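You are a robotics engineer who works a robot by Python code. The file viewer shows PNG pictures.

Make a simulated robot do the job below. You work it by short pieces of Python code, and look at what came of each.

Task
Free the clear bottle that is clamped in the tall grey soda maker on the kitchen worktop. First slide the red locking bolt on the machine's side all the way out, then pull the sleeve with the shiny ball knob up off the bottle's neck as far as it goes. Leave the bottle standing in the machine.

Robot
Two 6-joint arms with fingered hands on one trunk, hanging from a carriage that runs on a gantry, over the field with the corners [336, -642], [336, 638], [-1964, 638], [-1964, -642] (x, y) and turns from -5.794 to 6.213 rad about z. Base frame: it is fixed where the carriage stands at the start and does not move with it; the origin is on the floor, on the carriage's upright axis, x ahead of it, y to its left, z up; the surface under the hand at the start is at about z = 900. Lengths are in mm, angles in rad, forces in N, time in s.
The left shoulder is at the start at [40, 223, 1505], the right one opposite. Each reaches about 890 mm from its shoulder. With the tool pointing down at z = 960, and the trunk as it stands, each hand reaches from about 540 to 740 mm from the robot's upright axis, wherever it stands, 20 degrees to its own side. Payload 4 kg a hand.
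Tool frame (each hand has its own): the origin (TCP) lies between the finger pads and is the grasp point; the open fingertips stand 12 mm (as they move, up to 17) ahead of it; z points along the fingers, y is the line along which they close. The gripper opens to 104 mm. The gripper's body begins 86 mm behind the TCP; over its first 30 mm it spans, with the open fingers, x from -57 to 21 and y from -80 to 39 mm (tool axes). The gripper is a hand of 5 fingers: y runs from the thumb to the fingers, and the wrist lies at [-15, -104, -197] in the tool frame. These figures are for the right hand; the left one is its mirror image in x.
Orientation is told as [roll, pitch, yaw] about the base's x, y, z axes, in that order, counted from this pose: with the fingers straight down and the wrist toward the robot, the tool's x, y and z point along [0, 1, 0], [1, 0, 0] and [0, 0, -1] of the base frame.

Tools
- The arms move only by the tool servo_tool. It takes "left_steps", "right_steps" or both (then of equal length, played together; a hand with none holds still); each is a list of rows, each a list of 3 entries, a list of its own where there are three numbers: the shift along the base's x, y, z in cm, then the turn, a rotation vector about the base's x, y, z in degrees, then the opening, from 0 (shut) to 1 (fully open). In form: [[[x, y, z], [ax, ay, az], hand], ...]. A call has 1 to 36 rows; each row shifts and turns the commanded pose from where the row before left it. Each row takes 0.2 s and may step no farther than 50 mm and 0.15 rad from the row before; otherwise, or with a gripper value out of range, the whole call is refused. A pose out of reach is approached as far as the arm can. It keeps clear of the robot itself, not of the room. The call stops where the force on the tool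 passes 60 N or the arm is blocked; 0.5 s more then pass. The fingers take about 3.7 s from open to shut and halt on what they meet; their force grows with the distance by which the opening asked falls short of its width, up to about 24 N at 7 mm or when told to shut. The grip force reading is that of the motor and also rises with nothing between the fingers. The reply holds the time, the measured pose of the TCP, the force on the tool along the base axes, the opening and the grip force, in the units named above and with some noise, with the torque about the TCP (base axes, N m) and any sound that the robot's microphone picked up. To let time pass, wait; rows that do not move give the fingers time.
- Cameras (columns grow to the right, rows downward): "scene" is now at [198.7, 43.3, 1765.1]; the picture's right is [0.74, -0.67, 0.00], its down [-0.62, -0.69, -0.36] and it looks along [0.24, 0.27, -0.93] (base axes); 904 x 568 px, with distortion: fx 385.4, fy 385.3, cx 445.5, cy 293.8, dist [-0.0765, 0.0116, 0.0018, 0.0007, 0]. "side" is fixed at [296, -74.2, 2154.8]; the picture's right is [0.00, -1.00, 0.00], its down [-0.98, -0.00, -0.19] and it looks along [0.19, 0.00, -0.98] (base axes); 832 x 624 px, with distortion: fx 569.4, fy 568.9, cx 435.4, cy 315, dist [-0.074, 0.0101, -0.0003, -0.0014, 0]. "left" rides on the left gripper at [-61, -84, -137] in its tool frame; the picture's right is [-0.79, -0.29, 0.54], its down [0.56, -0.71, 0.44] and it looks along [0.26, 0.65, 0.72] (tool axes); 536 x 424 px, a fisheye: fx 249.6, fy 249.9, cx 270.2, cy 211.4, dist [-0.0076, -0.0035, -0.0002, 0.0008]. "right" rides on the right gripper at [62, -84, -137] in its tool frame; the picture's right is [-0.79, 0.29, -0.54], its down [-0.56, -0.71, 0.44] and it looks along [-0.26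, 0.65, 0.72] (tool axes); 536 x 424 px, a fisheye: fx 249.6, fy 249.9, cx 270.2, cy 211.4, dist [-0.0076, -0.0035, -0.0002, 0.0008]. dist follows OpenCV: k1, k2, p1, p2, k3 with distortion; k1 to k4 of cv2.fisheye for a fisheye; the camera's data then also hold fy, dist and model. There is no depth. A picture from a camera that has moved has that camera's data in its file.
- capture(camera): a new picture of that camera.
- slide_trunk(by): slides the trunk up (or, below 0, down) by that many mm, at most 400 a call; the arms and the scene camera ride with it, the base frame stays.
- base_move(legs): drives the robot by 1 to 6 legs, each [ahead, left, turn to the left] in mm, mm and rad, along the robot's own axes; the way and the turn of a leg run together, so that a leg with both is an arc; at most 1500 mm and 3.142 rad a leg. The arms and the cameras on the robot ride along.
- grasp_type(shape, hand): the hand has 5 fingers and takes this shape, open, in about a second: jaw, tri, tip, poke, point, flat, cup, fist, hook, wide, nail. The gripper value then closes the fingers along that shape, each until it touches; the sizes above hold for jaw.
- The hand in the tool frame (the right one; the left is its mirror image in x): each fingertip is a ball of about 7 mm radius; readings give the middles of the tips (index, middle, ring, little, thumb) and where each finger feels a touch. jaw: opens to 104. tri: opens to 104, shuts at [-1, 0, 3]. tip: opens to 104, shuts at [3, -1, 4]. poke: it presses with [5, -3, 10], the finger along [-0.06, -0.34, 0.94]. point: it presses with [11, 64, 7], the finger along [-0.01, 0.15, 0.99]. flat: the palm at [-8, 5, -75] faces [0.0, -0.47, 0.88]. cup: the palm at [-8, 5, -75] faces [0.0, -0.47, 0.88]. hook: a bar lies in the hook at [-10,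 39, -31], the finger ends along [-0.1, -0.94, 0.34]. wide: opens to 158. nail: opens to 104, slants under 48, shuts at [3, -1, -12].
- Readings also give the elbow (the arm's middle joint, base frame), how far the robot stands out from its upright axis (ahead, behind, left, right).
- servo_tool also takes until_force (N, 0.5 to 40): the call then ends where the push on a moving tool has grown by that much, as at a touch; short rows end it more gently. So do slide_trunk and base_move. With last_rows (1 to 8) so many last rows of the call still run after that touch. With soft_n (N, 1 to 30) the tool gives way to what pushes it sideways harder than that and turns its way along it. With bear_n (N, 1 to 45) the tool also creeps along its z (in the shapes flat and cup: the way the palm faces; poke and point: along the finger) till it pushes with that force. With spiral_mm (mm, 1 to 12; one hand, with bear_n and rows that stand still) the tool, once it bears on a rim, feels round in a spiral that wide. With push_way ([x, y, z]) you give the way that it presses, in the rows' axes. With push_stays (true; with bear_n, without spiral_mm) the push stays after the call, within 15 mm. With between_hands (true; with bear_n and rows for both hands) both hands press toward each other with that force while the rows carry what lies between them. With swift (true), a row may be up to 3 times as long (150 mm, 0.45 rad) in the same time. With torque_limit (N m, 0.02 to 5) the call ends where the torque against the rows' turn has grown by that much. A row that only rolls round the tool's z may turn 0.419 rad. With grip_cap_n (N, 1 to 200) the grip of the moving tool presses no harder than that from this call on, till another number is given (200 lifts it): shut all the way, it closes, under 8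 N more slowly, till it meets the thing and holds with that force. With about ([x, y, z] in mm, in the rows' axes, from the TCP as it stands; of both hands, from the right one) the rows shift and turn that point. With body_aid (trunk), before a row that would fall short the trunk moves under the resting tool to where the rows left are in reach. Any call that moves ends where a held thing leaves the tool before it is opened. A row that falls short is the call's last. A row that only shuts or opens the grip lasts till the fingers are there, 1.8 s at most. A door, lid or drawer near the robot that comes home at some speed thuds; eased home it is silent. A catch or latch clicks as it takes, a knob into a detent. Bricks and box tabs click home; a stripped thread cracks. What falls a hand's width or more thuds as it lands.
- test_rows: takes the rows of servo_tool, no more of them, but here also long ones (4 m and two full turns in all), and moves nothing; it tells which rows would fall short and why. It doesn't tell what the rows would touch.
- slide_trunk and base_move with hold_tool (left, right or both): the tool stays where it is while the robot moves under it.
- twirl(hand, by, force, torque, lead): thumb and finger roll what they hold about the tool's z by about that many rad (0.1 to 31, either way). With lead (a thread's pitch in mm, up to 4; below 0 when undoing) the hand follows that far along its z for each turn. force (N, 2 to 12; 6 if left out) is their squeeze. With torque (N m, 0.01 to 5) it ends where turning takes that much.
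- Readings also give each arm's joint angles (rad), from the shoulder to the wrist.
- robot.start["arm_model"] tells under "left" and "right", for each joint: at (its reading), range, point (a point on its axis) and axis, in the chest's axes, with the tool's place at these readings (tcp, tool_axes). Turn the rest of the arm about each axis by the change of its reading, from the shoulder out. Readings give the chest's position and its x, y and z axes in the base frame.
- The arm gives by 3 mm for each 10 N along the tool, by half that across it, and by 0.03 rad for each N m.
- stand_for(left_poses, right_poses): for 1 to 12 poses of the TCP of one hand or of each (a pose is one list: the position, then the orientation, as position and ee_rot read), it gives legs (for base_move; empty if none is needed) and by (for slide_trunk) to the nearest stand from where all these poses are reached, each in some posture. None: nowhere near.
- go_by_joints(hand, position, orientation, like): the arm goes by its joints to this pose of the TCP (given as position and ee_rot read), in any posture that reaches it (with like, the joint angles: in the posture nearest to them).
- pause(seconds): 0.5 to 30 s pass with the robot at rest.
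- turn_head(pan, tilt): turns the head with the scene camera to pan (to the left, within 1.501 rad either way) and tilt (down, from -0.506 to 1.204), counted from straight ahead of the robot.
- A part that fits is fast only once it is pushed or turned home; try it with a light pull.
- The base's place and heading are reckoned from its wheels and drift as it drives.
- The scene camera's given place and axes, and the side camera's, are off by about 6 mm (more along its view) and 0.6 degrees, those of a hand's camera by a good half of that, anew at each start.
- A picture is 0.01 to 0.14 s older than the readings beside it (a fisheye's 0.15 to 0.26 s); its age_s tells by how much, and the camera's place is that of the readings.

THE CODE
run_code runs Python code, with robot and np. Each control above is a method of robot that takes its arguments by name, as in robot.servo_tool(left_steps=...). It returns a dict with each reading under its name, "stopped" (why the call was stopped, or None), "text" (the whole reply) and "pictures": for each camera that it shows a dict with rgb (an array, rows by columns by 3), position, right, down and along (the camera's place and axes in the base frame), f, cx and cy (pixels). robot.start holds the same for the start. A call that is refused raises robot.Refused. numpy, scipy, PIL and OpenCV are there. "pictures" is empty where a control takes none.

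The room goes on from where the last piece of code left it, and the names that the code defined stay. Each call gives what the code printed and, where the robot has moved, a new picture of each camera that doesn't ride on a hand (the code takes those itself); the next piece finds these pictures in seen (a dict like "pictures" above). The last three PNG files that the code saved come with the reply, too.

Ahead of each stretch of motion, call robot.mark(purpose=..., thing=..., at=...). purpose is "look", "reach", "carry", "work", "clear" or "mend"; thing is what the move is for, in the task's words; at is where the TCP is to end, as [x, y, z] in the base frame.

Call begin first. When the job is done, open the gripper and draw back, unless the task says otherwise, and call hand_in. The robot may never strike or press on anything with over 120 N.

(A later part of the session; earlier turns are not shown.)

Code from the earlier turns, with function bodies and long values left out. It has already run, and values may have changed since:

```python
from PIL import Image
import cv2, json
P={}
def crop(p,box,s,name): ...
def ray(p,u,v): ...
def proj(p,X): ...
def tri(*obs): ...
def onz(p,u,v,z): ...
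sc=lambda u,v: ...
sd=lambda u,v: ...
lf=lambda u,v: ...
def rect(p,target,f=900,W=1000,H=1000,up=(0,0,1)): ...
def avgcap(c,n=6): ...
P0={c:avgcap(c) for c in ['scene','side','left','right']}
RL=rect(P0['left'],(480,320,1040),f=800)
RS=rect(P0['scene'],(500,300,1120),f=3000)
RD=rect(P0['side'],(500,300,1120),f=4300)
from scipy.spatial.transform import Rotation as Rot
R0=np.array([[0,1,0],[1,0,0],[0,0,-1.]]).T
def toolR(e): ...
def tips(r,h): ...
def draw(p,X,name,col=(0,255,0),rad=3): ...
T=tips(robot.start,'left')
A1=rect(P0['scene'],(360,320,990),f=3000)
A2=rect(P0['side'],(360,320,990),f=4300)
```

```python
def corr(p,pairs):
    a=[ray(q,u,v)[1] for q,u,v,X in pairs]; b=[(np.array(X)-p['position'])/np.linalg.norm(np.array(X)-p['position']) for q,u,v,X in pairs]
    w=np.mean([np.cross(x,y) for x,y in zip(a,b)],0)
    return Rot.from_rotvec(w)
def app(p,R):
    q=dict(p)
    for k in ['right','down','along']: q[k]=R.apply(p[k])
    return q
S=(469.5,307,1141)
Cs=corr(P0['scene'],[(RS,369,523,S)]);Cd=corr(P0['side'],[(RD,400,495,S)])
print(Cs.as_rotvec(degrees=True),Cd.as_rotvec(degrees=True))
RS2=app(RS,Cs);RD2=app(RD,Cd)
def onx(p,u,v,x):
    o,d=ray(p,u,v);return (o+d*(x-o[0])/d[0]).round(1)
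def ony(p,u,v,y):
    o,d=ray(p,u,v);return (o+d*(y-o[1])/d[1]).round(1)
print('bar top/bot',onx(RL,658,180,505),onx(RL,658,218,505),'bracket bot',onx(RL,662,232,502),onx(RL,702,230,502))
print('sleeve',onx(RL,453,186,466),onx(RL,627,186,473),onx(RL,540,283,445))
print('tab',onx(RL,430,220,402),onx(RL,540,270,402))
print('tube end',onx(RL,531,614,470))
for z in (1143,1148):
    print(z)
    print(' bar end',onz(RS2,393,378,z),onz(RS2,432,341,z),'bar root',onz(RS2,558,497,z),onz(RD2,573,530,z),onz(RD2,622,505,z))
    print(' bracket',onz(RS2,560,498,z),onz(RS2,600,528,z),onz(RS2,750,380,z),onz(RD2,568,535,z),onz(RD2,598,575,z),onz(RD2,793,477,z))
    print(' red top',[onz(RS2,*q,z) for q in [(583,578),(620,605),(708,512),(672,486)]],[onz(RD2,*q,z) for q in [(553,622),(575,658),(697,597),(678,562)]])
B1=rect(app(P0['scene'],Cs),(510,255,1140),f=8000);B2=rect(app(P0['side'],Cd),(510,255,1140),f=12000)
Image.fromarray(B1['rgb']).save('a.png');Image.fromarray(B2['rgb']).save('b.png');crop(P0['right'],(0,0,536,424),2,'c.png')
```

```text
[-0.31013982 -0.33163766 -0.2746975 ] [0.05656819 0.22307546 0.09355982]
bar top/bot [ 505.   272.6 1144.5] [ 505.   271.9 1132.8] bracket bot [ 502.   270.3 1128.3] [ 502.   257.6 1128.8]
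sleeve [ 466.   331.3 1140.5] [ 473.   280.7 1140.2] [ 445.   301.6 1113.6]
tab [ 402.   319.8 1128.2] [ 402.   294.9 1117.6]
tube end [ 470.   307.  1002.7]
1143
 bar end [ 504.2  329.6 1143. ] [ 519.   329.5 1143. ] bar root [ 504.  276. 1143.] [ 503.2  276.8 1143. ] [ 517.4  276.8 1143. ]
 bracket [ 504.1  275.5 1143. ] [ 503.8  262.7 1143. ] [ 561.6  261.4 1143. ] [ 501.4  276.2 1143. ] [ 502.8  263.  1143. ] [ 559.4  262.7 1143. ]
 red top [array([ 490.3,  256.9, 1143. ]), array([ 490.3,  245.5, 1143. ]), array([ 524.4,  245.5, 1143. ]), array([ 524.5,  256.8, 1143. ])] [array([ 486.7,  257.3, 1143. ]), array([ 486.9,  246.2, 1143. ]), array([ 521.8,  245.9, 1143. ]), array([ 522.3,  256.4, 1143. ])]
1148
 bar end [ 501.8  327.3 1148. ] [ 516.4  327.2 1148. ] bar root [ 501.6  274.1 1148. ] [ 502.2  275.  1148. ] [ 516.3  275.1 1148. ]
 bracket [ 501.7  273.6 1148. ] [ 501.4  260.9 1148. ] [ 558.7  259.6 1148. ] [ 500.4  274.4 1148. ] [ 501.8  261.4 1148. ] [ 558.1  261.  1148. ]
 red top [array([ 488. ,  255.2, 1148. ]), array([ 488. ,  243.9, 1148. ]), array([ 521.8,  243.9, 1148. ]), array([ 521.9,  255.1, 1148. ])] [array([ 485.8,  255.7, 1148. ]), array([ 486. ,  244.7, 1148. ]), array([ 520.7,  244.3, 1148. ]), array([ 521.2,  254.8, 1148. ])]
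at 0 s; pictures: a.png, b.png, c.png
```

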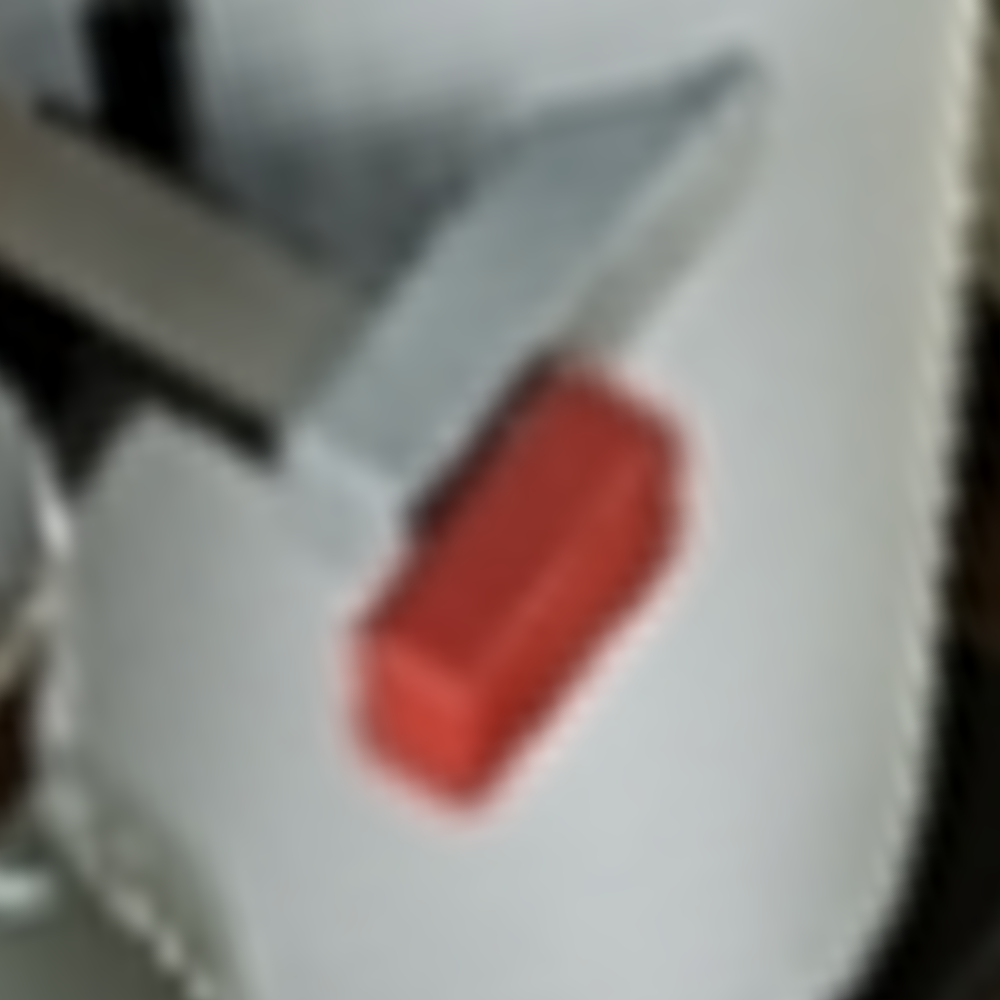

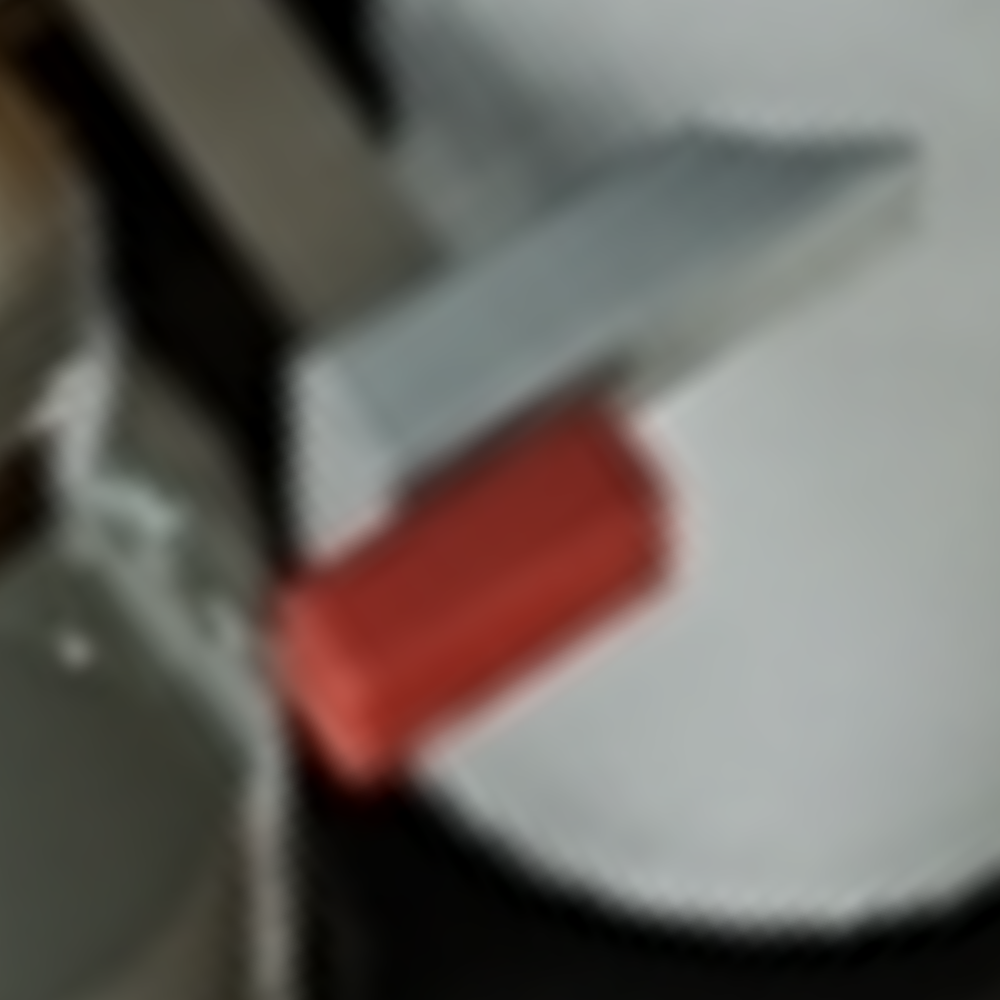

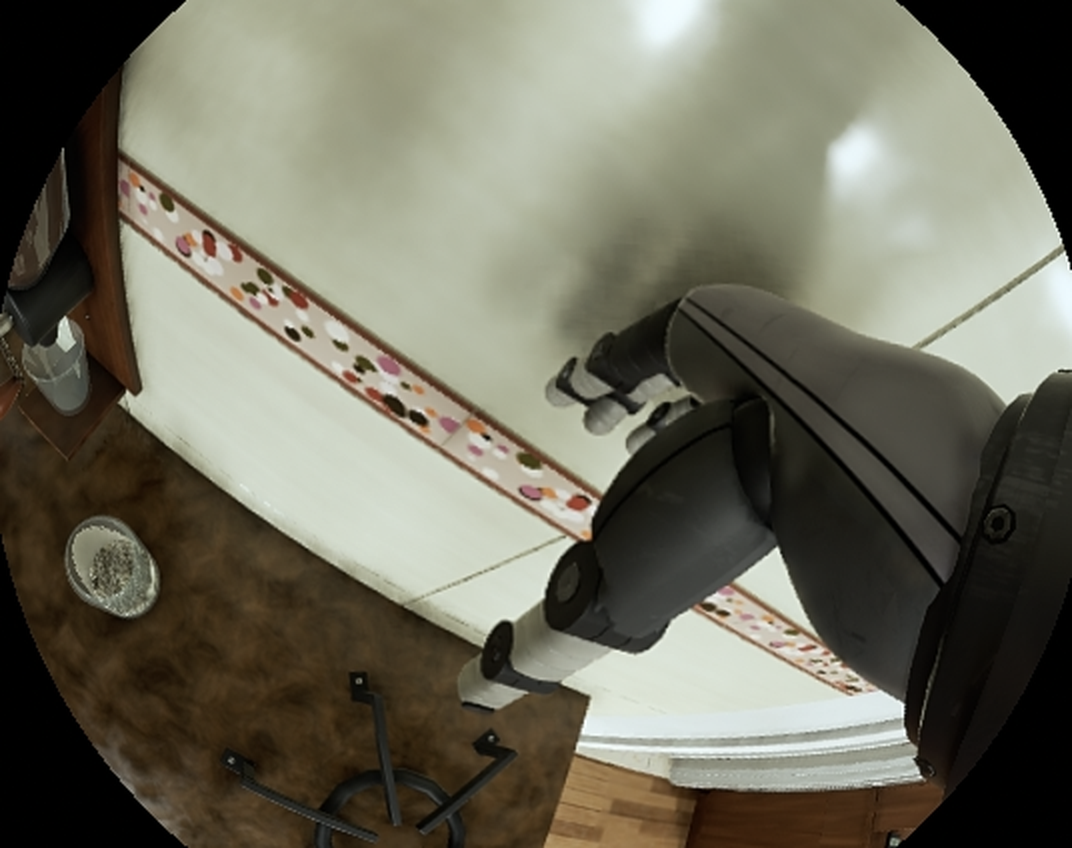

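```python
SC=app(P0['scene'],Cs);SD=app(P0['side'],Cd)
from scipy.optimize import least_squares
def redmask(p):
    a=p['rgb'].astype(float); return (a[...,0]-0.5*(a[...,1]+a[...,2]))>0.30*a[...,0]
ang=np.linspace(0,2*np.pi,48,endpoint=False);DD=np.stack([np.cos(ang),np.sin(ang)],1)
def supp(m):
    n,l,st,_=cv2.connectedComponentsWithStats(m.astype(np.uint8)); k=l[m.shape[0]//2+80,m.shape[1]//2] or 1+np.argmax(st[1:,4])
    v,u=np.nonzero(l==k);return (np.stack([u,v],1)@DD.T).max(0)
sg=np.array([[i,j,k] for i in(-1,1) for j in(-1,1) for k in(-1,1)])
def boxsupp(p,c,h,r=2):
    uv=proj(p,c+sg*(h-r));return (uv@DD.T).max(0)+r*p['f']/np.linalg.norm(c-p['position'])
obs=[(B,supp(redmask(B)&(B['rgb'][...,0]>90))) for B in(B1,B2)]
f=lambda q:np.concatenate([(boxsupp(B,q[:3],q[3:])-s)/10 for B,s in obs]+[[3*(q[2]-1138)]])
s=least_squares(f,[507,252,1138,18,6,8]);print(s.x.round(1),np.std(s.fun))
print('grinder crank end',tri((SC,619,337),(SD,414,290)))
print('grinder shelf corner',tri((SC,626,358),(SD,440,288),(P0['right'],33,229)),tri((SC,587,323),(SD,390,288)))
print('grinder lid',tri((SC,762,228),(SD,405,185)))
print('board top',tri((SC,793,113),(SD,355,116)))
print('wall foot',onz(SD,350,249,900),'front edge',onz(SD,450,535,900))
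print('microwave',tri((SC,354,168),(SD,103,361)),tri((SC,378,240),(SD,173,373)))
print('head',tri((RS2,465,180),(RD2,440,340)),'co2',tri((SC,400+347/5-.5,90+322/5-.5),(RD2,458,133)))
print('base',onz(SD,150+705/5-.5,190+862/5-.5,915),onz(SD,150+722/5-.5,190+397/5-.5,915),onz(SC,400+276/5-.5,90+1075/5-.5,915),onz(SC,400+597/5-.5,90+812/5-.5,915),onz(SC,400+106/5-.5,90+912/5-.5,915))
AM=robot.start['arm_model']
def fk(h,q,chest=np.array([0.6,1.1,1505.1])):
    m=AM[h];R=np.eye(3);t=np.zeros(3);pts=[]
    for i in range(7):
        p=np.array(m['point'][i]);pts.append(R@p+t+chest)
        a=np.array(m['axis'][i])
        if np.linalg.norm(a)==0: continue
        Ri=Rot.from_rotvec(a/np.linalg.norm(a)*(q[i]-m['at'][i])).as_matrix()
        t=t+R@(p-Ri@p);R=R@Ri
    return R@np.array(m['tcp'])+t+chest,R@np.array(m['tool_axes']).T,np.array(pts)
def ik(h,pos,R,q0,chest=np.array([0.6,1.1,1505.1])):
    idx=[0,1,3,4,5,6];rg=np.array(AM[h]['range'])[idx]
    def full(x):
        q=np.zeros(7);q[idx]=x;return q
    def f(x):
        p,Rr,_=fk(h,full(x),chest);return np.r_[p-pos,200*Rot.from_matrix(Rr@R.T).as_rotvec()]
    s=least_squares(f,np.clip(np.array(q0)[idx],rg[:,0]+1e-4,rg[:,1]-1e-4),bounds=(rg[:,0],rg[:,1]))
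    return full(s.x),np.linalg.norm(s.fun)
for yaw in (20,35,50,65,80):
    for pos in ([506,252,1138],[506,195,1138]):
        q,e=ik('right',np.array(pos),toolR([0,-np.pi/2,np.radians(yaw)]),[0.3,-0.2,0,1,0,1,0])
        print(yaw,pos,q.round(2),round(e,1),fk('right',q)[2][[3,5]].round().tolist())
```

```text
[ 503.5  249.4 1138.4   17.7    6.7   11.4] 0.7247069002052413
grinder crank end (array([ 532. ,  -33.9, 1141. ]), [1.2, 1.2])
grinder shelf corner (array([ 563.7,  -83.2, 1034. ]), [2.1, 2.8, 1.1]) (array([ 557.6,   17. , 1046. ]), [2.4, 2.4])
grinder lid (array([ 620.2,  -32.9, 1406.4]), [4.1, 4.1])
board top (array([ 681. ,   30.7, 1488.9]), [1.1, 1.1])
wall foot [685.  125.3 900. ] front edge [  58.2 -105.2  900. ]
microwave (array([ 392.1,  502.3, 1194.9]), [0.1, 0.1]) (array([395.5, 504.4, 917.5]), [1.0, 1.0])
head (array([ 464.9,  271.5, 1310.6]), [0.4, 0.4]) co2 (array([ 489.7,  308.7, 1320.9]), [0.2, 0.2])
base [422.4 245.3 915. ] [633.2 248.5 915. ] [423.2 249.5 915. ] [635.9 244.8 915. ] [418.7 366.1 915. ]
20 [506, 252, 1138] [ 0.55 -0.4   0.    0.03 -0.79  1.55 -0.12] 140.0 [[233.0, -87.0, 1251.0], [411.0, -8.0, 1008.0]]
20 [506, 195, 1138] [ 0.53 -0.4   0.    0.03 -0.68  1.61 -0.15] 102.9 [[226.0, -87.0, 1247.0], [396.0, -12.0, 995.0]]
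35 [506, 252, 1138] [ 0.58 -0.4   0.    0.03 -0.86  1.51  0.05] 109.1 [[239.0, -87.0, 1257.0], [427.0, -5.0, 1021.0]]
35 [506, 195, 1138] [ 0.55 -0.4   0.    0.03 -0.75  1.58  0.01] 71.1 [[232.0, -87.0, 1251.0], [410.0, -9.0, 1007.0]]
50 [506, 252, 1138] [ 0.61 -0.4   0.    0.03 -0.95  1.49  0.22] 80.1 [[247.0, -87.0, 1263.0], [443.0, -1.0, 1036.0]]
50 [506, 195, 1138] [ 0.58 -0.4   0.    0.03 -0.84  1.55  0.18] 39.8 [[239.0, -87.0, 1256.0], [426.0, -6.0, 1020.0]]
65 [506, 252, 1138] [ 0.64 -0.4   0.    0.03 -1.04  1.48  0.38] 56.0 [[254.0, -87.0, 1269.0], [459.0, 4.0, 1053.0]]
65 [506, 195, 1138] [ 0.61 -0.4   0.    0.03 -0.93  1.54  0.35] 10.2 [[247.0, -87.0, 1263.0], [442.0, -2.0, 1036.0]]
80 [506, 252, 1138] [ 0.67 -0.4   0.    0.03 -1.14  1.49  0.54] 46.0 [[262.0, -87.0, 1277.0], [474.0, 9.0, 1070.0]]
80 [506, 195, 1138] [ 0.65 -0.38  0.    0.03 -1.07  1.56  0.54] 19.6 [[259.0, -95.0, 1269.0], [467.0, -10.0, 1054.0]]
at 0 s; pictures: none, as the robot has not moved
```

```python
def sbox(X,lo,hi):
    lo=np.array(lo,float);hi=np.array(hi,float);d=np.abs(X-(lo+hi)/2)-(hi-lo)/2
    return np.linalg.norm(np.maximum(d,0),axis=1)+np.minimum(d.max(1),0)
def scyl(X,c,r,z0,z1):
    d=np.stack([np.linalg.norm(X[:,:2]-c,axis=1)-r,np.abs(X[:,2]-(z0+z1)/2)-(z1-z0)/2],1)
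    return np.linalg.norm(np.maximum(d,0),axis=1)+np.minimum(d.max(1),0)
ST=dict(b=0,s=0)
OB=dict(bottle=lambda X:np.minimum(scyl(X,(470,307),41,915,1065),scyl(X,(470,307),26,915,1130)),
 sleeve=lambda X:scyl(X,(470,307),26,1113+ST['s'],1141+ST['s']),tab=lambda X:sbox(X,(400,294,1116+ST['s']),(450,321,1129+ST['s'])),
 base=lambda X:sbox(X,(418,244,900),(640,368,925)),col=lambda X:scyl(X,(585,306),54,900,1320),head=lambda X:sbox(X,(455,262,1270),(590,352,1325)),
 brk=lambda X:sbox(X,(501,260,1128),(570,276,1148)),red=lambda X:sbox(X,(486,243-ST['b'],1127),(522,256-ST['b'],1150)),
 mw=lambda X:sbox(X,(20,500,900),(397,950,1197)),gr=lambda X:sbox(X,(520,-90,1020),(690,35,1490)),tbl=lambda X:X[:,2]-925,dish=lambda X:scyl(X,(245,325),105,900,955),wall=lambda X:685-X[:,0])
def handpts(op):
    g=7+op*52;L=[]
    for x0,x1,z in[(-6,-11,3),(10,10,4),(26,31,0),(45,55,-15)]:
        x=x0+(x1-x0)*op;L+=[(x,g,z,8),(x,min(g+20,63),z-17,10),(x1,min(g+28,64),z-38,11),(x1,40,-65,14)]
    L+=[(0,-g,2,8),(0,-min(g+12,58),-25,11),(0,-min(g+25,55),-55,14),(0,-45,-85,20)]
    for x in(-3,17,38): L+=[(x,15,-85,22),(x,-10,-105,25)]
    L+=[(15,-45,-125,42),(15,-75,-160,45),(15,-104,-197,55),(-61,-84,-137,25)]
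    return np.array(L,float)
def clear(pos,R,op,q):
    H=handpts(op);X=pos+H[:,:3]@R.T;r=H[:,3]
    J=fk('left',q)[2];F=np.array([J[3]+(J[5]-J[3])*t for t in np.linspace(0,1,6)])
    X=np.vstack([X,F]);r=np.r_[r,[55]*6]
    d={k:round(float((f(X)-r).min())) for k,f in OB.items()}
    return sorted(d.items(),key=lambda t:t[1])[:3]
def bez(C,t):
    C=[np.array(c,float) for c in C]
    while len(C)>1: C=[a+(b-a)*t for a,b in zip(C,C[1:])]
    return C[0]
def rows_from(p0,Ra,path):
    rows=[]
    for p,R,o in path:
        rows.append([((p-p0)/10).tolist(),Rot.from_matrix(R@Ra.T).as_rotvec(degrees=True).tolist(),float(o)]);p0,Ra=p,R
    return rows
def slerp(Ra,Rb,t): return Rot.from_rotvec(Rot.from_matrix(Rb@Ra.T).as_rotvec()*t).as_matrix()@Ra
def check(path,q):
    for p,R,o in path:
        q,e=ik('left',p,R,q);print(p.round(),round(o,2),q.round(2),round(e,1),clear(p,R,o,q))
    return q
for yaw in (60,70,80):
    R=toolR([0,-np.pi/2,np.radians(yaw)]);print(yaw)
    check([(np.array(p,float),R,0.45) for p in ([505,250,1138],[505,190,1138],[490,160,1138],[420,308,1122],[420,308,1255])],[0,-0.2,0,1.3,0.8,1.2,0])
```

```text
60
[ 505.  250. 1138.] 0.45 [ 0.14 -0.36  0.    1.12  0.47  1.47 -1.13] 0.0 [('red', 10), ('brk', 13), ('sleeve', 25)]
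[ 505.  190. 1138.] 0.45 [ 0.28 -0.4   0.    0.79  0.42  1.7  -1.1 ] 19.6 [('gr', 6), ('tbl', 32), ('red', 35)]
[ 490.  160. 1138.] 0.45 [ 0.49 -0.4   0.    0.33  0.46  2.01 -1.04] 36.8 [('tbl', 11), ('gr', 21), ('red', 66)]
[ 420.  308. 1122.] 0.45 [-0.12 -0.29  0.    1.4   0.5   1.39 -1.05] 0.0 [('sleeve', 11), ('bottle', 15), ('tab', 15)]
[ 420.  308. 1255.] 0.45 [-0.21 -0.4   0.    1.88  0.41  1.03 -1.18] 13.0 [('head', 18), ('tab', 65), ('sleeve', 71)]
70
[ 505.  250. 1138.] 0.45 [ 0.26 -0.36  0.    0.96  0.55  1.66 -1.24] 0.0 [('red', 10), ('brk', 13), ('sleeve', 27)]
[ 505.  190. 1138.] 0.45 [ 0.54 -0.4   0.    0.39  0.6   2.01 -1.16] 15.0 [('gr', -18), ('tbl', 37), ('red', 40)]
[ 490.  160. 1138.] 0.45 [ 0.49 -0.4   0.    0.4   0.51  2.01 -1.16] 37.6 [('gr', -5), ('tbl', 22), ('red', 70)]
[ 420.  308. 1122.] 0.45 [-0.03 -0.31  0.    1.31  0.56  1.53 -1.19] 0.0 [('sleeve', 11), ('bottle', 15), ('tab', 15)]
[ 420.  308. 1255.] 0.45 [-0.11 -0.4   0.    1.78  0.45  1.2  -1.34] 16.6 [('head', 18), ('tab', 66), ('sleeve', 69)]
80
[ 505.  250. 1138.] 0.45 [ 0.43 -0.35  0.    0.71  0.64  1.88 -1.32] 0.0 [('red', 10), ('brk', 13), ('gr', 13)]
[ 505.  190. 1138.] 0.45 [ 0.54 -0.4   0.    0.47  0.63  2.01 -1.29] 16.6 [('gr', -16), ('red', 43), ('tbl', 50)]
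[ 490.  160. 1138.] 0.45 [ 0.49 -0.4   0.    0.47  0.56  2.01 -1.28] 45.4 [('gr', -31), ('tbl', 36), ('red', 72)]
[ 420.  308. 1122.] 0.45 [ 0.07 -0.31  0.    1.19  0.61  1.7  -1.31] 0.0 [('sleeve', 11), ('bottle', 12), ('tab', 15)]
[ 420.  308. 1255.] 0.45 [-0.01 -0.4   0.    1.68  0.48  1.37 -1.49] 15.0 [('head', 18), ('red', 63), ('sleeve', 66)]
at 0 s; pictures: none, as the robot has not moved
```

```python
CH=np.array([0.6,1.1,1505.1])
_fk,_ik=fk,ik
def fk(h,q,chest=None): return _fk(h,q,CH if chest is None else chest)
def ik(h,pos,R,q0): return _ik(h,pos,R,q0,CH)
for sh in ([-20,-130],[-20,-180]):
  CH=np.array([0.6+sh[0],1.1+sh[1],1505.1])
  for yaw in (65,75):
    R=toolR([0,-np.pi/2,np.radians(yaw)]);print(sh,yaw)
    check([(np.array(p,float),R,0.45) for p in ([505,250,1138],[505,190,1138],[490,160,1138],[420,308,1122],[420,308,1255])],[0,-0.2,0,1.3,0.8,1.2,0])
print('butter',tri((P0['left'],735/2,568/2),(SD,268,428)),tri((P0['left'],868/2,765/2),(SD,272,474)))
Q=rect(P0['right'],(690,-700,1300),f=400);Image.fromarray(Q['rgb']).save('a.png')
print('door frame',onx(P0['right'],400,352,685),onx(P0['right'],300,368,685))
```

```text
[-20, -130] 65
[ 505.  250. 1138.] 0.45 [ 0.21 -0.12  0.    1.13  0.73  1.41 -1.16] 0.0 [('red', 10), ('brk', 13), ('sleeve', 26)]
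[ 505.  190. 1138.] 0.45 [ 0.23 -0.23  0.    1.07  0.63  1.48 -1.17] 0.0 [('gr', -7), ('red', 37), ('tbl', 54)]
[ 490.  160. 1138.] 0.45 [ 0.19 -0.29  0.    1.1   0.57  1.5  -1.18] 0.0 [('gr', 8), ('tbl', 54), ('red', 69)]
[ 420.  308. 1122.] 0.45 [-0.04 -0.    0.    1.38  0.83  1.37 -1.12] 0.0 [('sleeve', 11), ('bottle', 15), ('tab', 15)]
[ 420.  308. 1255.] 0.45 [-0.14  0.02  0.    1.94  0.98  1.09 -1.5 ] 0.0 [('head', 18), ('tab', 66), ('sleeve', 70)]
[-20, -130] 75
[ 505.  250. 1138.] 0.45 [ 0.33 -0.13  0.    0.96  0.78  1.59 -1.24] 0.0 [('red', 10), ('brk', 13), ('col', 28)]
[ 505.  190. 1138.] 0.45 [ 0.36 -0.23  0.    0.88  0.7   1.67 -1.26] 0.0 [('gr', -18), ('red', 42), ('tbl', 54)]
[ 490.  160. 1138.] 0.45 [ 0.32 -0.29  0.    0.92  0.64  1.69 -1.28] 0.0 [('gr', -18), ('tbl', 54), ('red', 71)]
[ 420.  308. 1122.] 0.45 [ 0.06 -0.03  0.    1.29  0.86  1.51 -1.24] 0.0 [('sleeve', 11), ('bottle', 14), ('tab', 15)]
[ 420.  308. 1255.] 0.45 [-0.04 -0.03  0.    1.84  0.93  1.22 -1.6 ] 0.0 [('head', 18), ('tab', 67), ('sleeve', 68)]
[-20, -180] 65
[ 505.  250. 1138.] 0.45 [ 0.21 -0.02  0.    1.14  0.82  1.38 -1.13] 0.0 [('red', 10), ('brk', 13), ('sleeve', 26)]
[ 505.  190. 1138.] 0.45 [ 0.21 -0.14  0.    1.12  0.71  1.42 -1.16] 0.0 [('gr', -7), ('red', 37), ('tbl', 54)]
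[ 490.  160. 1138.] 0.45 [ 0.17 -0.2   0.    1.17  0.65  1.43 -1.17] 0.0 [('gr', 8), ('tbl', 54), ('red', 69)]
[ 420.  308. 1122.] 0.45 [-0.03  0.11  0.    1.37  0.94  1.36 -1.1 ] 0.0 [('sleeve', 11), ('bottle', 15), ('tab', 15)]
[ 420.  308. 1255.] 0.45 [-0.14  0.21  0.    1.92  1.17  1.16 -1.52] 0.0 [('head', 18), ('tab', 66), ('sleeve', 70)]
[-20, -180] 75
[ 505.  250. 1138.] 0.45 [ 0.33 -0.04  0.    0.98  0.85  1.54 -1.22] 0.0 [('red', 10), ('brk', 13), ('col', 28)]
[ 505.  190. 1138.] 0.45 [ 0.34 -0.15  0.    0.95  0.76  1.6  -1.25] 0.0 [('gr', -18), ('red', 42), ('tbl', 54)]
[ 490.  160. 1138.] 0.45 [ 0.29 -0.21  0.    1.01  0.71  1.62 -1.27] 0.0 [('gr', -18), ('tbl', 54), ('red', 71)]
[ 420.  308. 1122.] 0.45 [ 0.06  0.08  0.    1.27  0.96  1.49 -1.21] 0.0 [('sleeve', 11), ('bottle', 14), ('tab', 15)]
[ 420.  308. 1255.] 0.45 [-0.05  0.14  0.    1.84  1.1   1.26 -1.61] 0.0 [('head', 18), ('tab', 67), ('sleeve', 68)]
butter (array([278.2, 286.3, 914.8]), [1.3, 1.3]) (array([181.5, 271.7, 926.9]), [2.2, 2.2])
door frame [ 685.  -982.  1208.3] [  685.  -1155.4   578.8]
at 0 s; pictures: a.png
```

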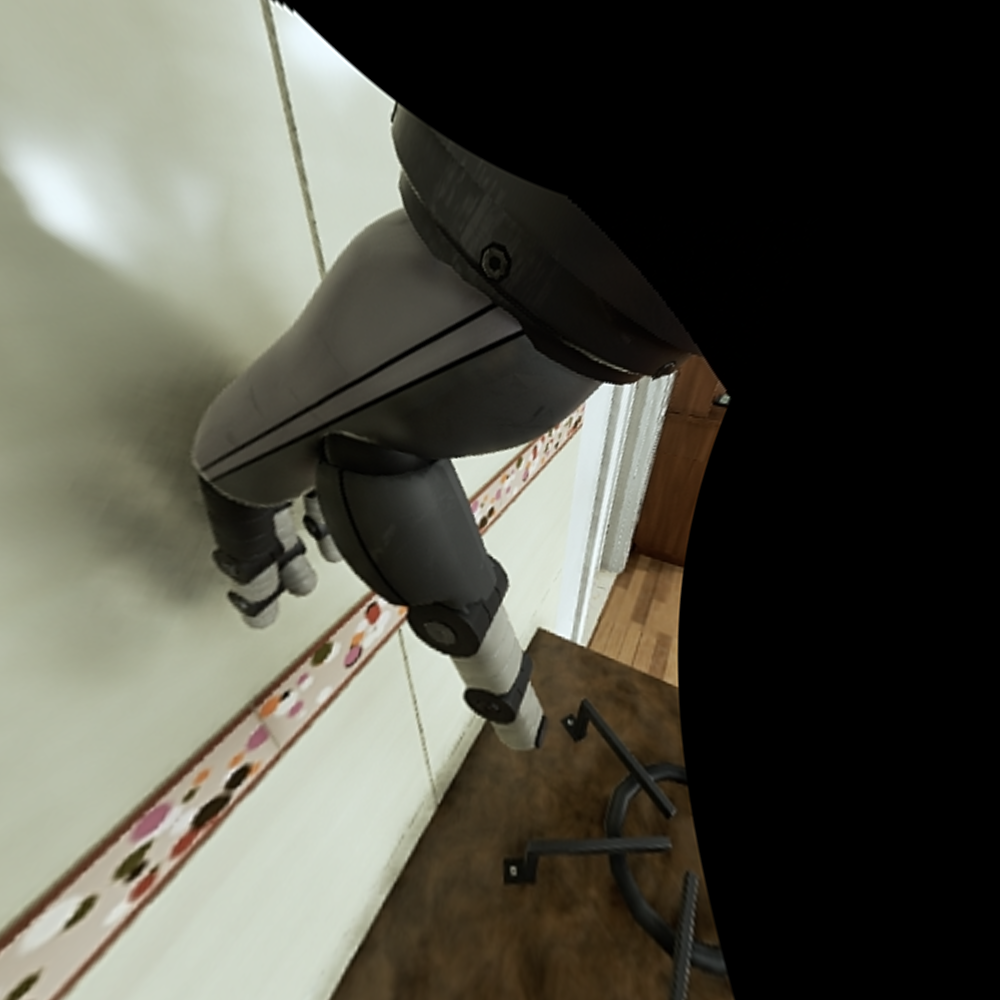

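```python
robot.mark(purpose="reach",thing="red locking bolt",at=[505,250,1138])
r=robot.base_move(legs=[[-20,-130,0]]);print(r['text'])
P1={c:avgcap(c) for c in ['scene','side','left']}
RL1=rect(P1['left'],(490,290,1080),f=1000);RS1=rect(P1['scene'],(500,300,1120),f=3000)
Image.fromarray(RL1['rgb']).save('a.png');Image.fromarray(RS1['rgb']).save('b.png')
```

```text
time_s: 1.5
left_position: [286.9, 200.7, 981.1]
left_ee_rot: [0.001, 0.0, -0.001]
left_force: [-0.8, 0.2, 0.8]
left_moment: [0.01, -0.05, 0.01]
left_opening: 103.5
left_grasp_force: 0.1
left_shape: jaw
left_fingertips: [[-10.7, 58.0, 3.2], [9.6, 58.9, 4.0], [31.2, 58.6, -0.2], [54.7, 54.2, -19.2], [-0.1, -58.7, 2.0]]
left_joint angles: [-0.574, 0.295, 0.0, 2.124, 0.127, -0.894, 0.197]
left_elbow: [-135.0, 193.6, 1211.3]
right_position: [573.5, -553.6, 1426.3]
right_ee_rot: [0.001, 0.0, 0.0]
right_force: [-1.5, 0.2, -0.9]
right_moment: [-0.04, 0.02, 0.04]
right_opening: 103.6
right_grasp_force: 0.0
right_shape: jaw
right_fingertips: [[11.7, 57.9, 2.5], [-10.5, 59.3, 4.1], [-31.6, 59.4, 0.4], [-54.5, 55.4, -18.2], [0.2, -59.5, 2.1]]
right_joint angles: [0.995, 0.461, 0.0, 1.66, 0.478, -2.0, 0.044]
right_elbow: [293.1, -504.4, 1363.0]
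trunk travel left (down, up): [-758.0, 42.0]
robot x, y, heading: [-17.9, -129.5, 0.004]
stands out: [668.0, 180.0, 392.0, 487.0]
chest position: [-19.9, -127.7, 1505.1]
chest axes: [[1.0, 0.0, 0.0], [0.0, 1.0, 0.0], [0.0, 0.0, 1.0]]
head pan, tilt: [0.841, 1.201]
at 1 s; pictures: scene, side, a.png, b.png
```

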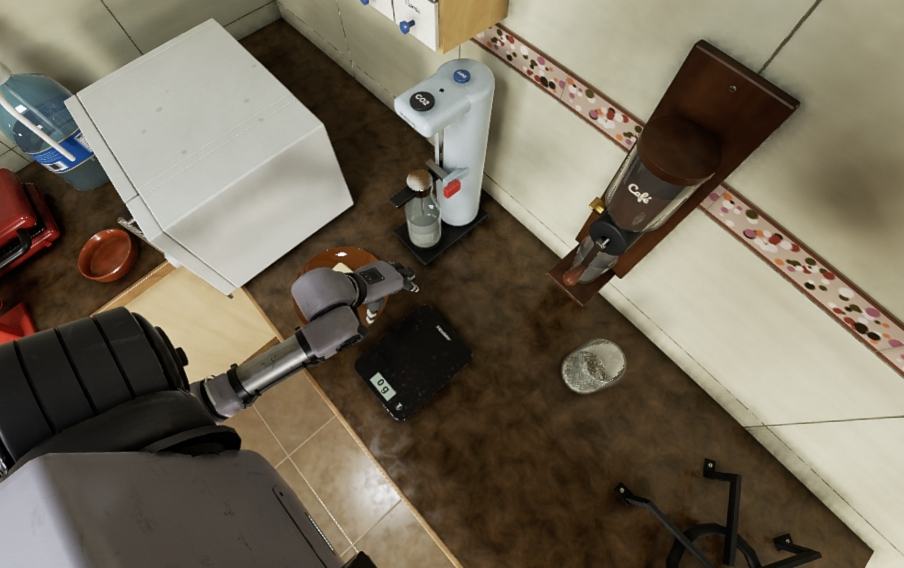

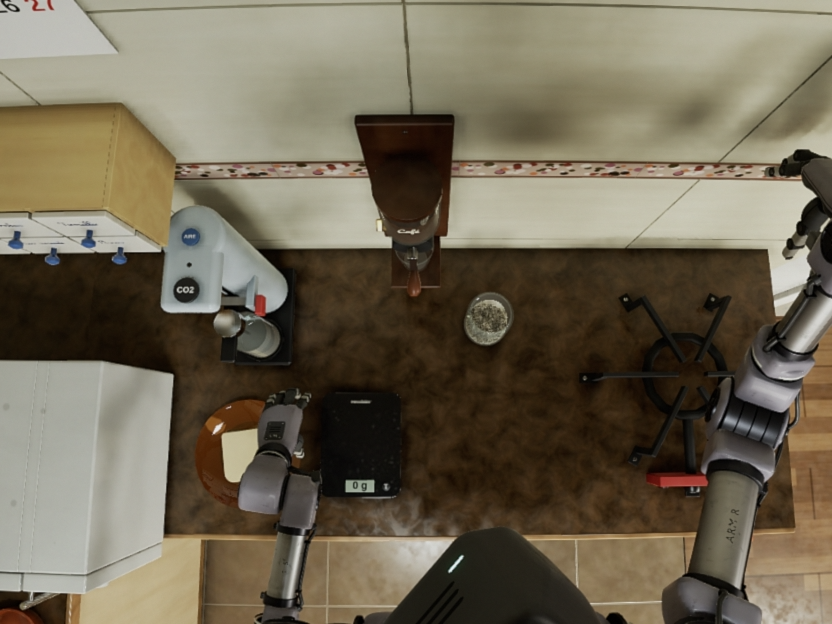

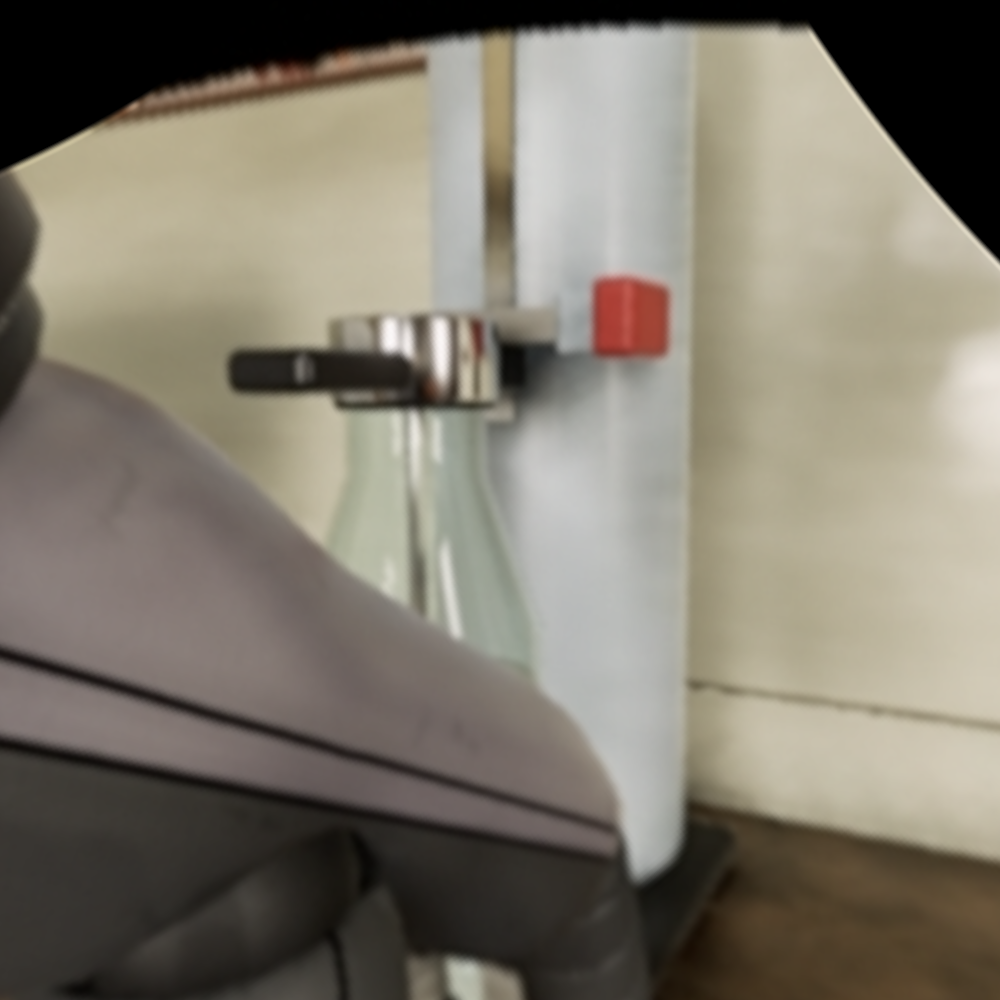

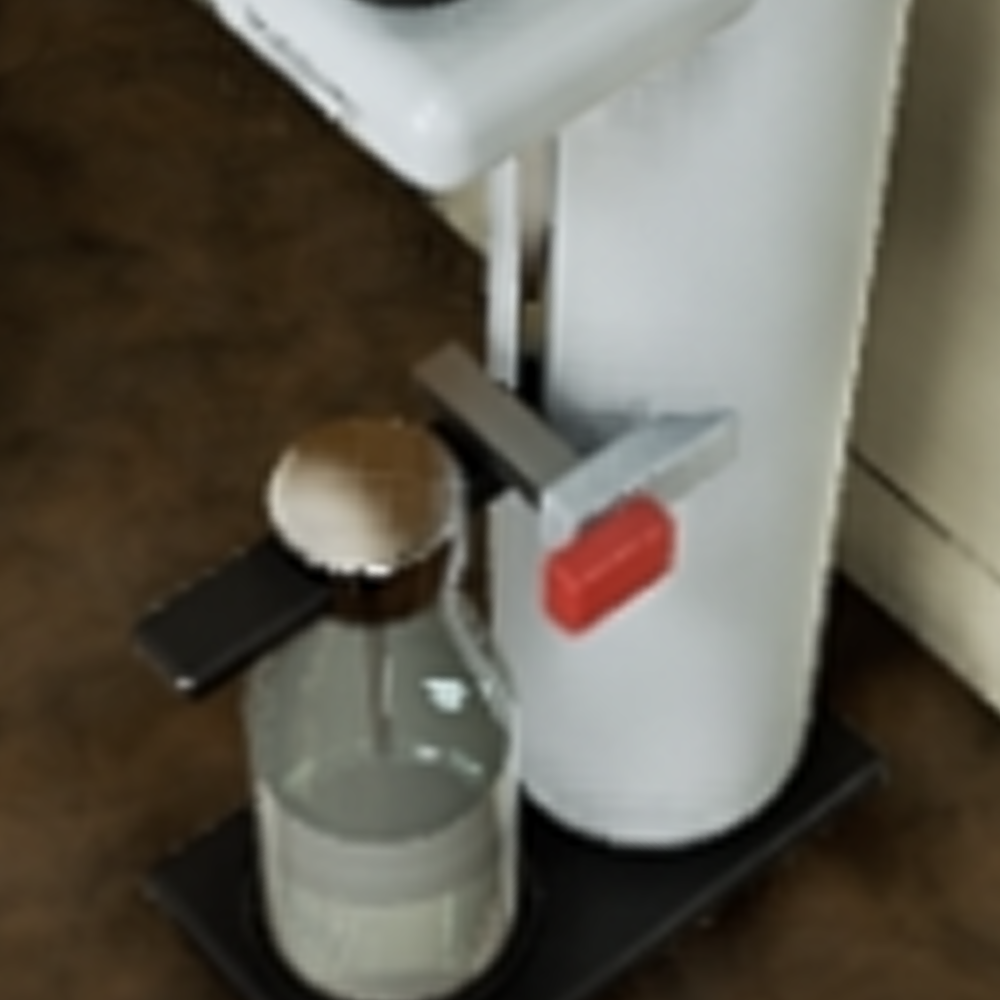

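```python
CH=np.array(r['chest position'])
print('sleeve',tri((RL,540,184),(RL1,413,317)),'tab fl',tri((RL,429,245),(RL1,229,371)),'tab fr',tri((RL,540,245),(RL1,303,370)))
print('sleeve all',tri((RL,540,184),(RL1,413,317),(app(RS1,Cs),364,495),(RD2,400,495)))
def redobs(p,c,scale=10):
    B=rect(p,c,f=scale*np.linalg.norm(np.array(c)-p['position']),W=700,H=700)
    a=B['rgb'].astype(float);s=a[...,0]-0.5*(a[...,1]+a[...,2])
    m=s>0.5*np.percentile(s[s>40],60)
    n,l,st,_=cv2.connectedComponentsWithStats(m.astype(np.uint8));k=1+np.argmax(st[1:,4])
    v,u=np.nonzero(l==k);return B,(np.stack([u,v],1)@DD.T).max(0)
c=(504,250,1138)
obs=[redobs(p,c) for p in (SC,SD,app(P1['scene'],Cs),P1['left'])]
f=lambda q:np.concatenate([(boxsupp(B,q[:3],q[3:])-s)/10 for B,s in obs])
s=least_squares(f,[507,252,1138,18,6,8]);print(s.x.round(1),np.std(s.fun.reshape(4,-1),1))
OB['gr']=lambda X:np.minimum(sbox(X,(552,-90,1020),(690,25,1490)),sbox(X,(505,-50,1115),(600,-18,1260)))
Rg=toolR([0,-np.pi/2,np.radians(63)]);G=np.array([505,250,1138.]);PRE=G-45*Rg[:,2]
p0=np.array(r['left_position']);Ra=toolR(r['left_ee_rot'])
N=18
def ease(N,a=0.2):
    t=(np.arange(N)+.5)/N;v=np.minimum(1,np.minimum(t,1-t)/a+0.15);return np.cumsum(v)/v.sum()
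path=[(bez([p0,p0+[70,-15,70],PRE-60*Rg[:,2],PRE],t),slerp(Ra,Rg,t),1-0.45*t) for t in ease(N)]
check(path,r['left_joint angles'])
rows=rows_from(p0,Ra,path);print(max(np.linalg.norm(x[1]) for x in rows))
print(robot.test_rows(left_steps=rows)['text'])
```

```text
sleeve (array([ 460.6,  304.4, 1139.1]), [1.1, 1.1]) tab fl (array([ 395.8,  318.3, 1122.1]), [0.8, 0.8]) tab fr (array([ 394.7,  293.8, 1122.1]), [0.7, 0.7])
sleeve all (array([ 468.9,  307.4, 1139.8]), [2.0, 2.2, 0.0, 0.8])
[ 503.1  249.4 1138.5   17.5    6.3   11. ] [0.57669512 0.51223996 0.43494433 0.67118666]
[291. 200. 985.] 0.99 [-0.57  0.26  0.    2.13  0.08 -0.88  0.2 ] 0.0 [('dish', 26), ('tbl', 49), ('bottle', 76)]
[299. 198. 993.] 0.98 [-0.57  0.21  0.    2.13 -0.01 -0.85  0.21] 0.0 [('dish', 32), ('tbl', 53), ('bottle', 74)]
[ 311.  195. 1005.] 0.95 [-0.56  0.12  0.    2.13 -0.15 -0.79  0.23] 0.0 [('dish', 41), ('tbl', 61), ('tab', 63)]
[ 326.  192. 1019.] 0.92 [-0.54  0.03  0.    2.11 -0.32 -0.7   0.28] 0.0 [('tab', 53), ('dish', 53), ('bottle', 65)]
[ 341.  189. 1033.] 0.89 [-0.53 -0.05  0.    2.06 -0.53 -0.61  0.39] 0.0 [('tab', 50), ('bottle', 66), ('dish', 67)]
[ 357.  186. 1047.] 0.86 [-0.51 -0.09  0.    2.   -0.8  -0.52  0.6 ] 0.0 [('tab', 48), ('bottle', 65), ('sleeve', 74)]
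[ 372.  183. 1061.] 0.83 [-0.48 -0.1   0.    1.92 -1.14 -0.47  0.93] 0.0 [('tab', 51), ('bottle', 66), ('sleeve', 73)]
[ 387.  181. 1074.] 0.8 [-0.45 -0.09  0.    1.86 -1.45 -0.5   1.24] 0.0 [('tab', 55), ('red', 66), ('bottle', 72)]
[ 402.  180. 1086.] 0.78 [-0.41 -0.08  0.    1.8  -1.69 -0.56  1.47] 0.0 [('tab', 60), ('red', 61), ('bottle', 71)]
[ 416.  179. 1097.] 0.75 [-0.36 -0.08  0.    1.73 -1.88 -0.64  1.64] 0.0 [('red', 55), ('tab', 68), ('bottle', 70)]
[ 429.  180. 1108.] 0.72 [-0.3  -0.09  0.    1.65 -2.02 -0.74  1.78] 0.0 [('red', 50), ('sleeve', 69), ('bottle', 71)]
[ 442.  181. 1117.] 0.69 [-0.24 -0.08  0.    1.56 -2.14 -0.86  1.88] 0.0 [('red', 45), ('brk', 68), ('sleeve', 70)]
[ 454.  184. 1124.] 0.66 [-0.17 -0.08  0.    1.46 -2.22 -0.99  1.96] 0.0 [('red', 42), ('brk', 64), ('sleeve', 71)]
[ 464.  189. 1131.] 0.63 [-0.09 -0.07  0.    1.34 -2.28 -1.13  2.04] 0.0 [('red', 40), ('brk', 61), ('sleeve', 70)]
[ 473.  195. 1135.] 0.6 [-0.01 -0.05  0.    1.2  -2.33 -1.27  2.11] 0.0 [('red', 36), ('brk', 57), ('sleeve', 68)]
[ 479.  202. 1137.] 0.57 [ 0.07 -0.04  0.    1.07 -2.35 -1.41  2.17] 0.0 [('red', 33), ('brk', 52), ('sleeve', 65)]
[ 483.  207. 1138.] 0.56 [ 0.13 -0.02  0.    0.96 -2.36 -1.5   2.21] 0.0 [('red', 29), ('brk', 49), ('tbl', 59)]
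[ 485.  210. 1138.] 0.55 [ 0.16 -0.02  0.    0.91 -2.36 -1.55  2.24] 0.0 [('red', 27), ('brk', 47), ('tbl', 53)]
6.872931527320236
every row is in reach
left fingertips at the last pose, as now bent (base frame): [[495.0, 208.0, 1196.0], [477.0, 219.0, 1197.0], [456.0, 225.0, 1197.0], [427.0, 219.0, 1193.0], [485.0, 212.0, 1079.0]]
at 1 s; pictures: scene, side
```

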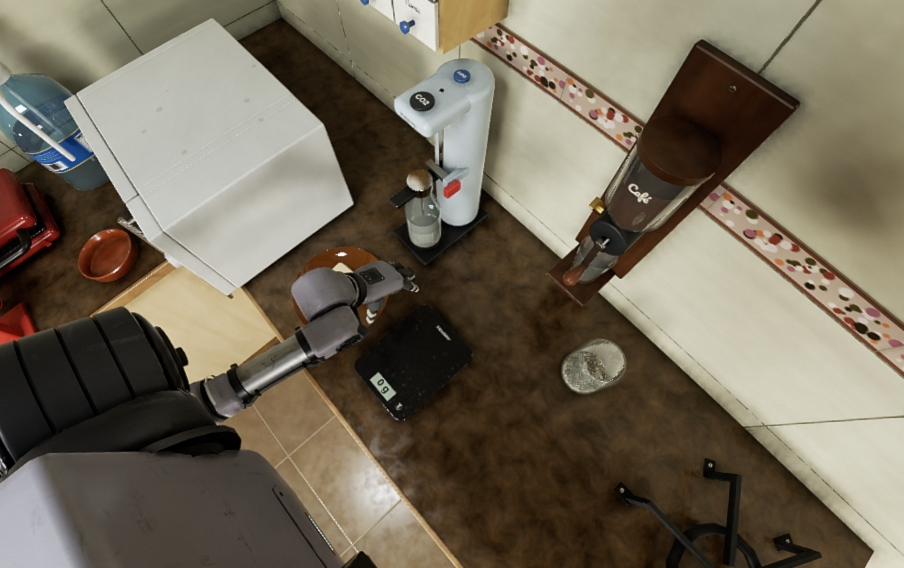

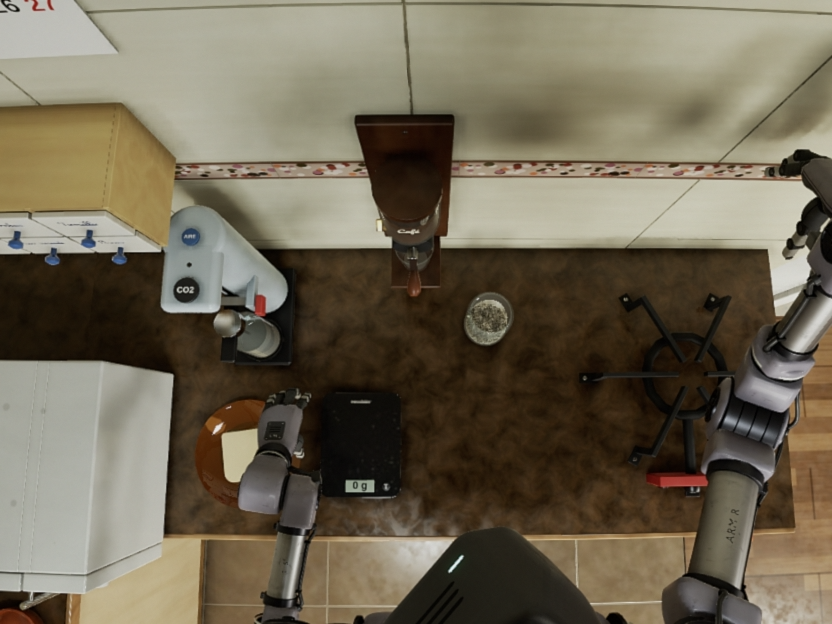

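```python
q=np.array([0.16,-0.02,0,0.91,-2.36,-1.55,2.24])
for p in ([505,250,1138],[505,190,1138],[480,160,1138],[420,308,1122],[420,308,1255]):
    q,e=ik('left',np.array(p,float),Rg,q);print(p,q.round(2),round(e,1));assert e<1
r=robot.servo_tool(left_steps=rows);print(r['text'])
CMD=[PRE.copy(),Rg.copy()]
P2={c:avgcap(c) for c in ['scene','side','left']}
RL2=rect(P2['left'],(490,250,1138),f=1000);RS2b=rect(app(P2['scene'],Cs),(490,250,1138),f=3000);RD2b=rect(app(P2['side'],Cd),(490,250,1138),f=4300,up=(1,0,0))
T=tips(r,'left');BX=s.x[:3]+sg*s.x[3:]
draw(RL2,np.vstack([T,BX]),'a.png');draw(RS2b,T,'b.png');draw(RD2b,T,'c.png')
```

```text
[505, 250, 1138] [ 0.23  0.05  0.    0.82 -2.31 -1.53  2.29] 0.0
[505, 190, 1138] [ 0.24 -0.05  0.    0.79 -2.39 -1.59  2.24] 0.0
[480, 160, 1138] [ 0.16 -0.11  0.    0.89 -2.43 -1.6   2.21] 0.0
[420, 308, 1122] [-0.02  0.17  0.    1.05 -2.21 -1.51  2.33] 0.0
[420, 308, 1255] [-0.13  0.23  0.    1.58 -2.07 -1.28  1.96] 0.0
time_s: 5.5
left_position: [484.6, 209.7, 1139.0]
left_ee_rot: [3.068, -1.566, -1.974]
left_force: [0.9, -0.3, 0.4]
left_moment: [0.02, -0.02, 0.04]
left_opening: 56.5
left_grasp_force: 0.1
left_shape: jaw
left_fingertips: [[-8.7, 34.7, 3.7], [9.7, 34.9, 5.1], [28.8, 36.1, 0.1], [50.7, 35.6, -11.6], [0.3, -35.4, 3.0]]
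left_joint angles: [0.161, -0.014, 0.0, 0.902, -2.367, -1.555, 2.244]
left_elbow: [106.9, 89.4, 1171.9]
right_position: [573.3, -554.0, 1426.2]
right_ee_rot: [0.001, 0.0, 0.0]
right_force: [0.0, -0.2, 0.5]
right_moment: [0.03, -0.01, -0.03]
right_opening: 103.6
right_grasp_force: 0.0
right_shape: jaw
right_fingertips: [[11.7, 57.9, 2.5], [-10.5, 59.3, 4.1], [-31.6, 59.4, 0.4], [-54.5, 55.4, -18.2], [0.2, -59.5, 2.1]]
right_joint angles: [0.995, 0.461, 0.0, 1.66, 0.476, -2.0, 0.044]
right_elbow: [293.6, -505.1, 1363.7]
left joints allow a turn about the tool's z of: [1.571, -0.698]
trunk travel left (down, up): [-758.0, 42.0]
robot x, y, heading: [-17.9, -129.9, 0.004]
stands out: [668.0, 94.0, 364.0, 487.0]
chest position: [-20.1, -128.2, 1505.1]
chest axes: [[1.0, 0.0, -0.0001], [0.0, 1.0, 0.0], [0.0001, 0.0, 1.0]]
head pan, tilt: [0.841, 1.201]
at 5 s; pictures: scene, side, a.png, b.png, c.png
```

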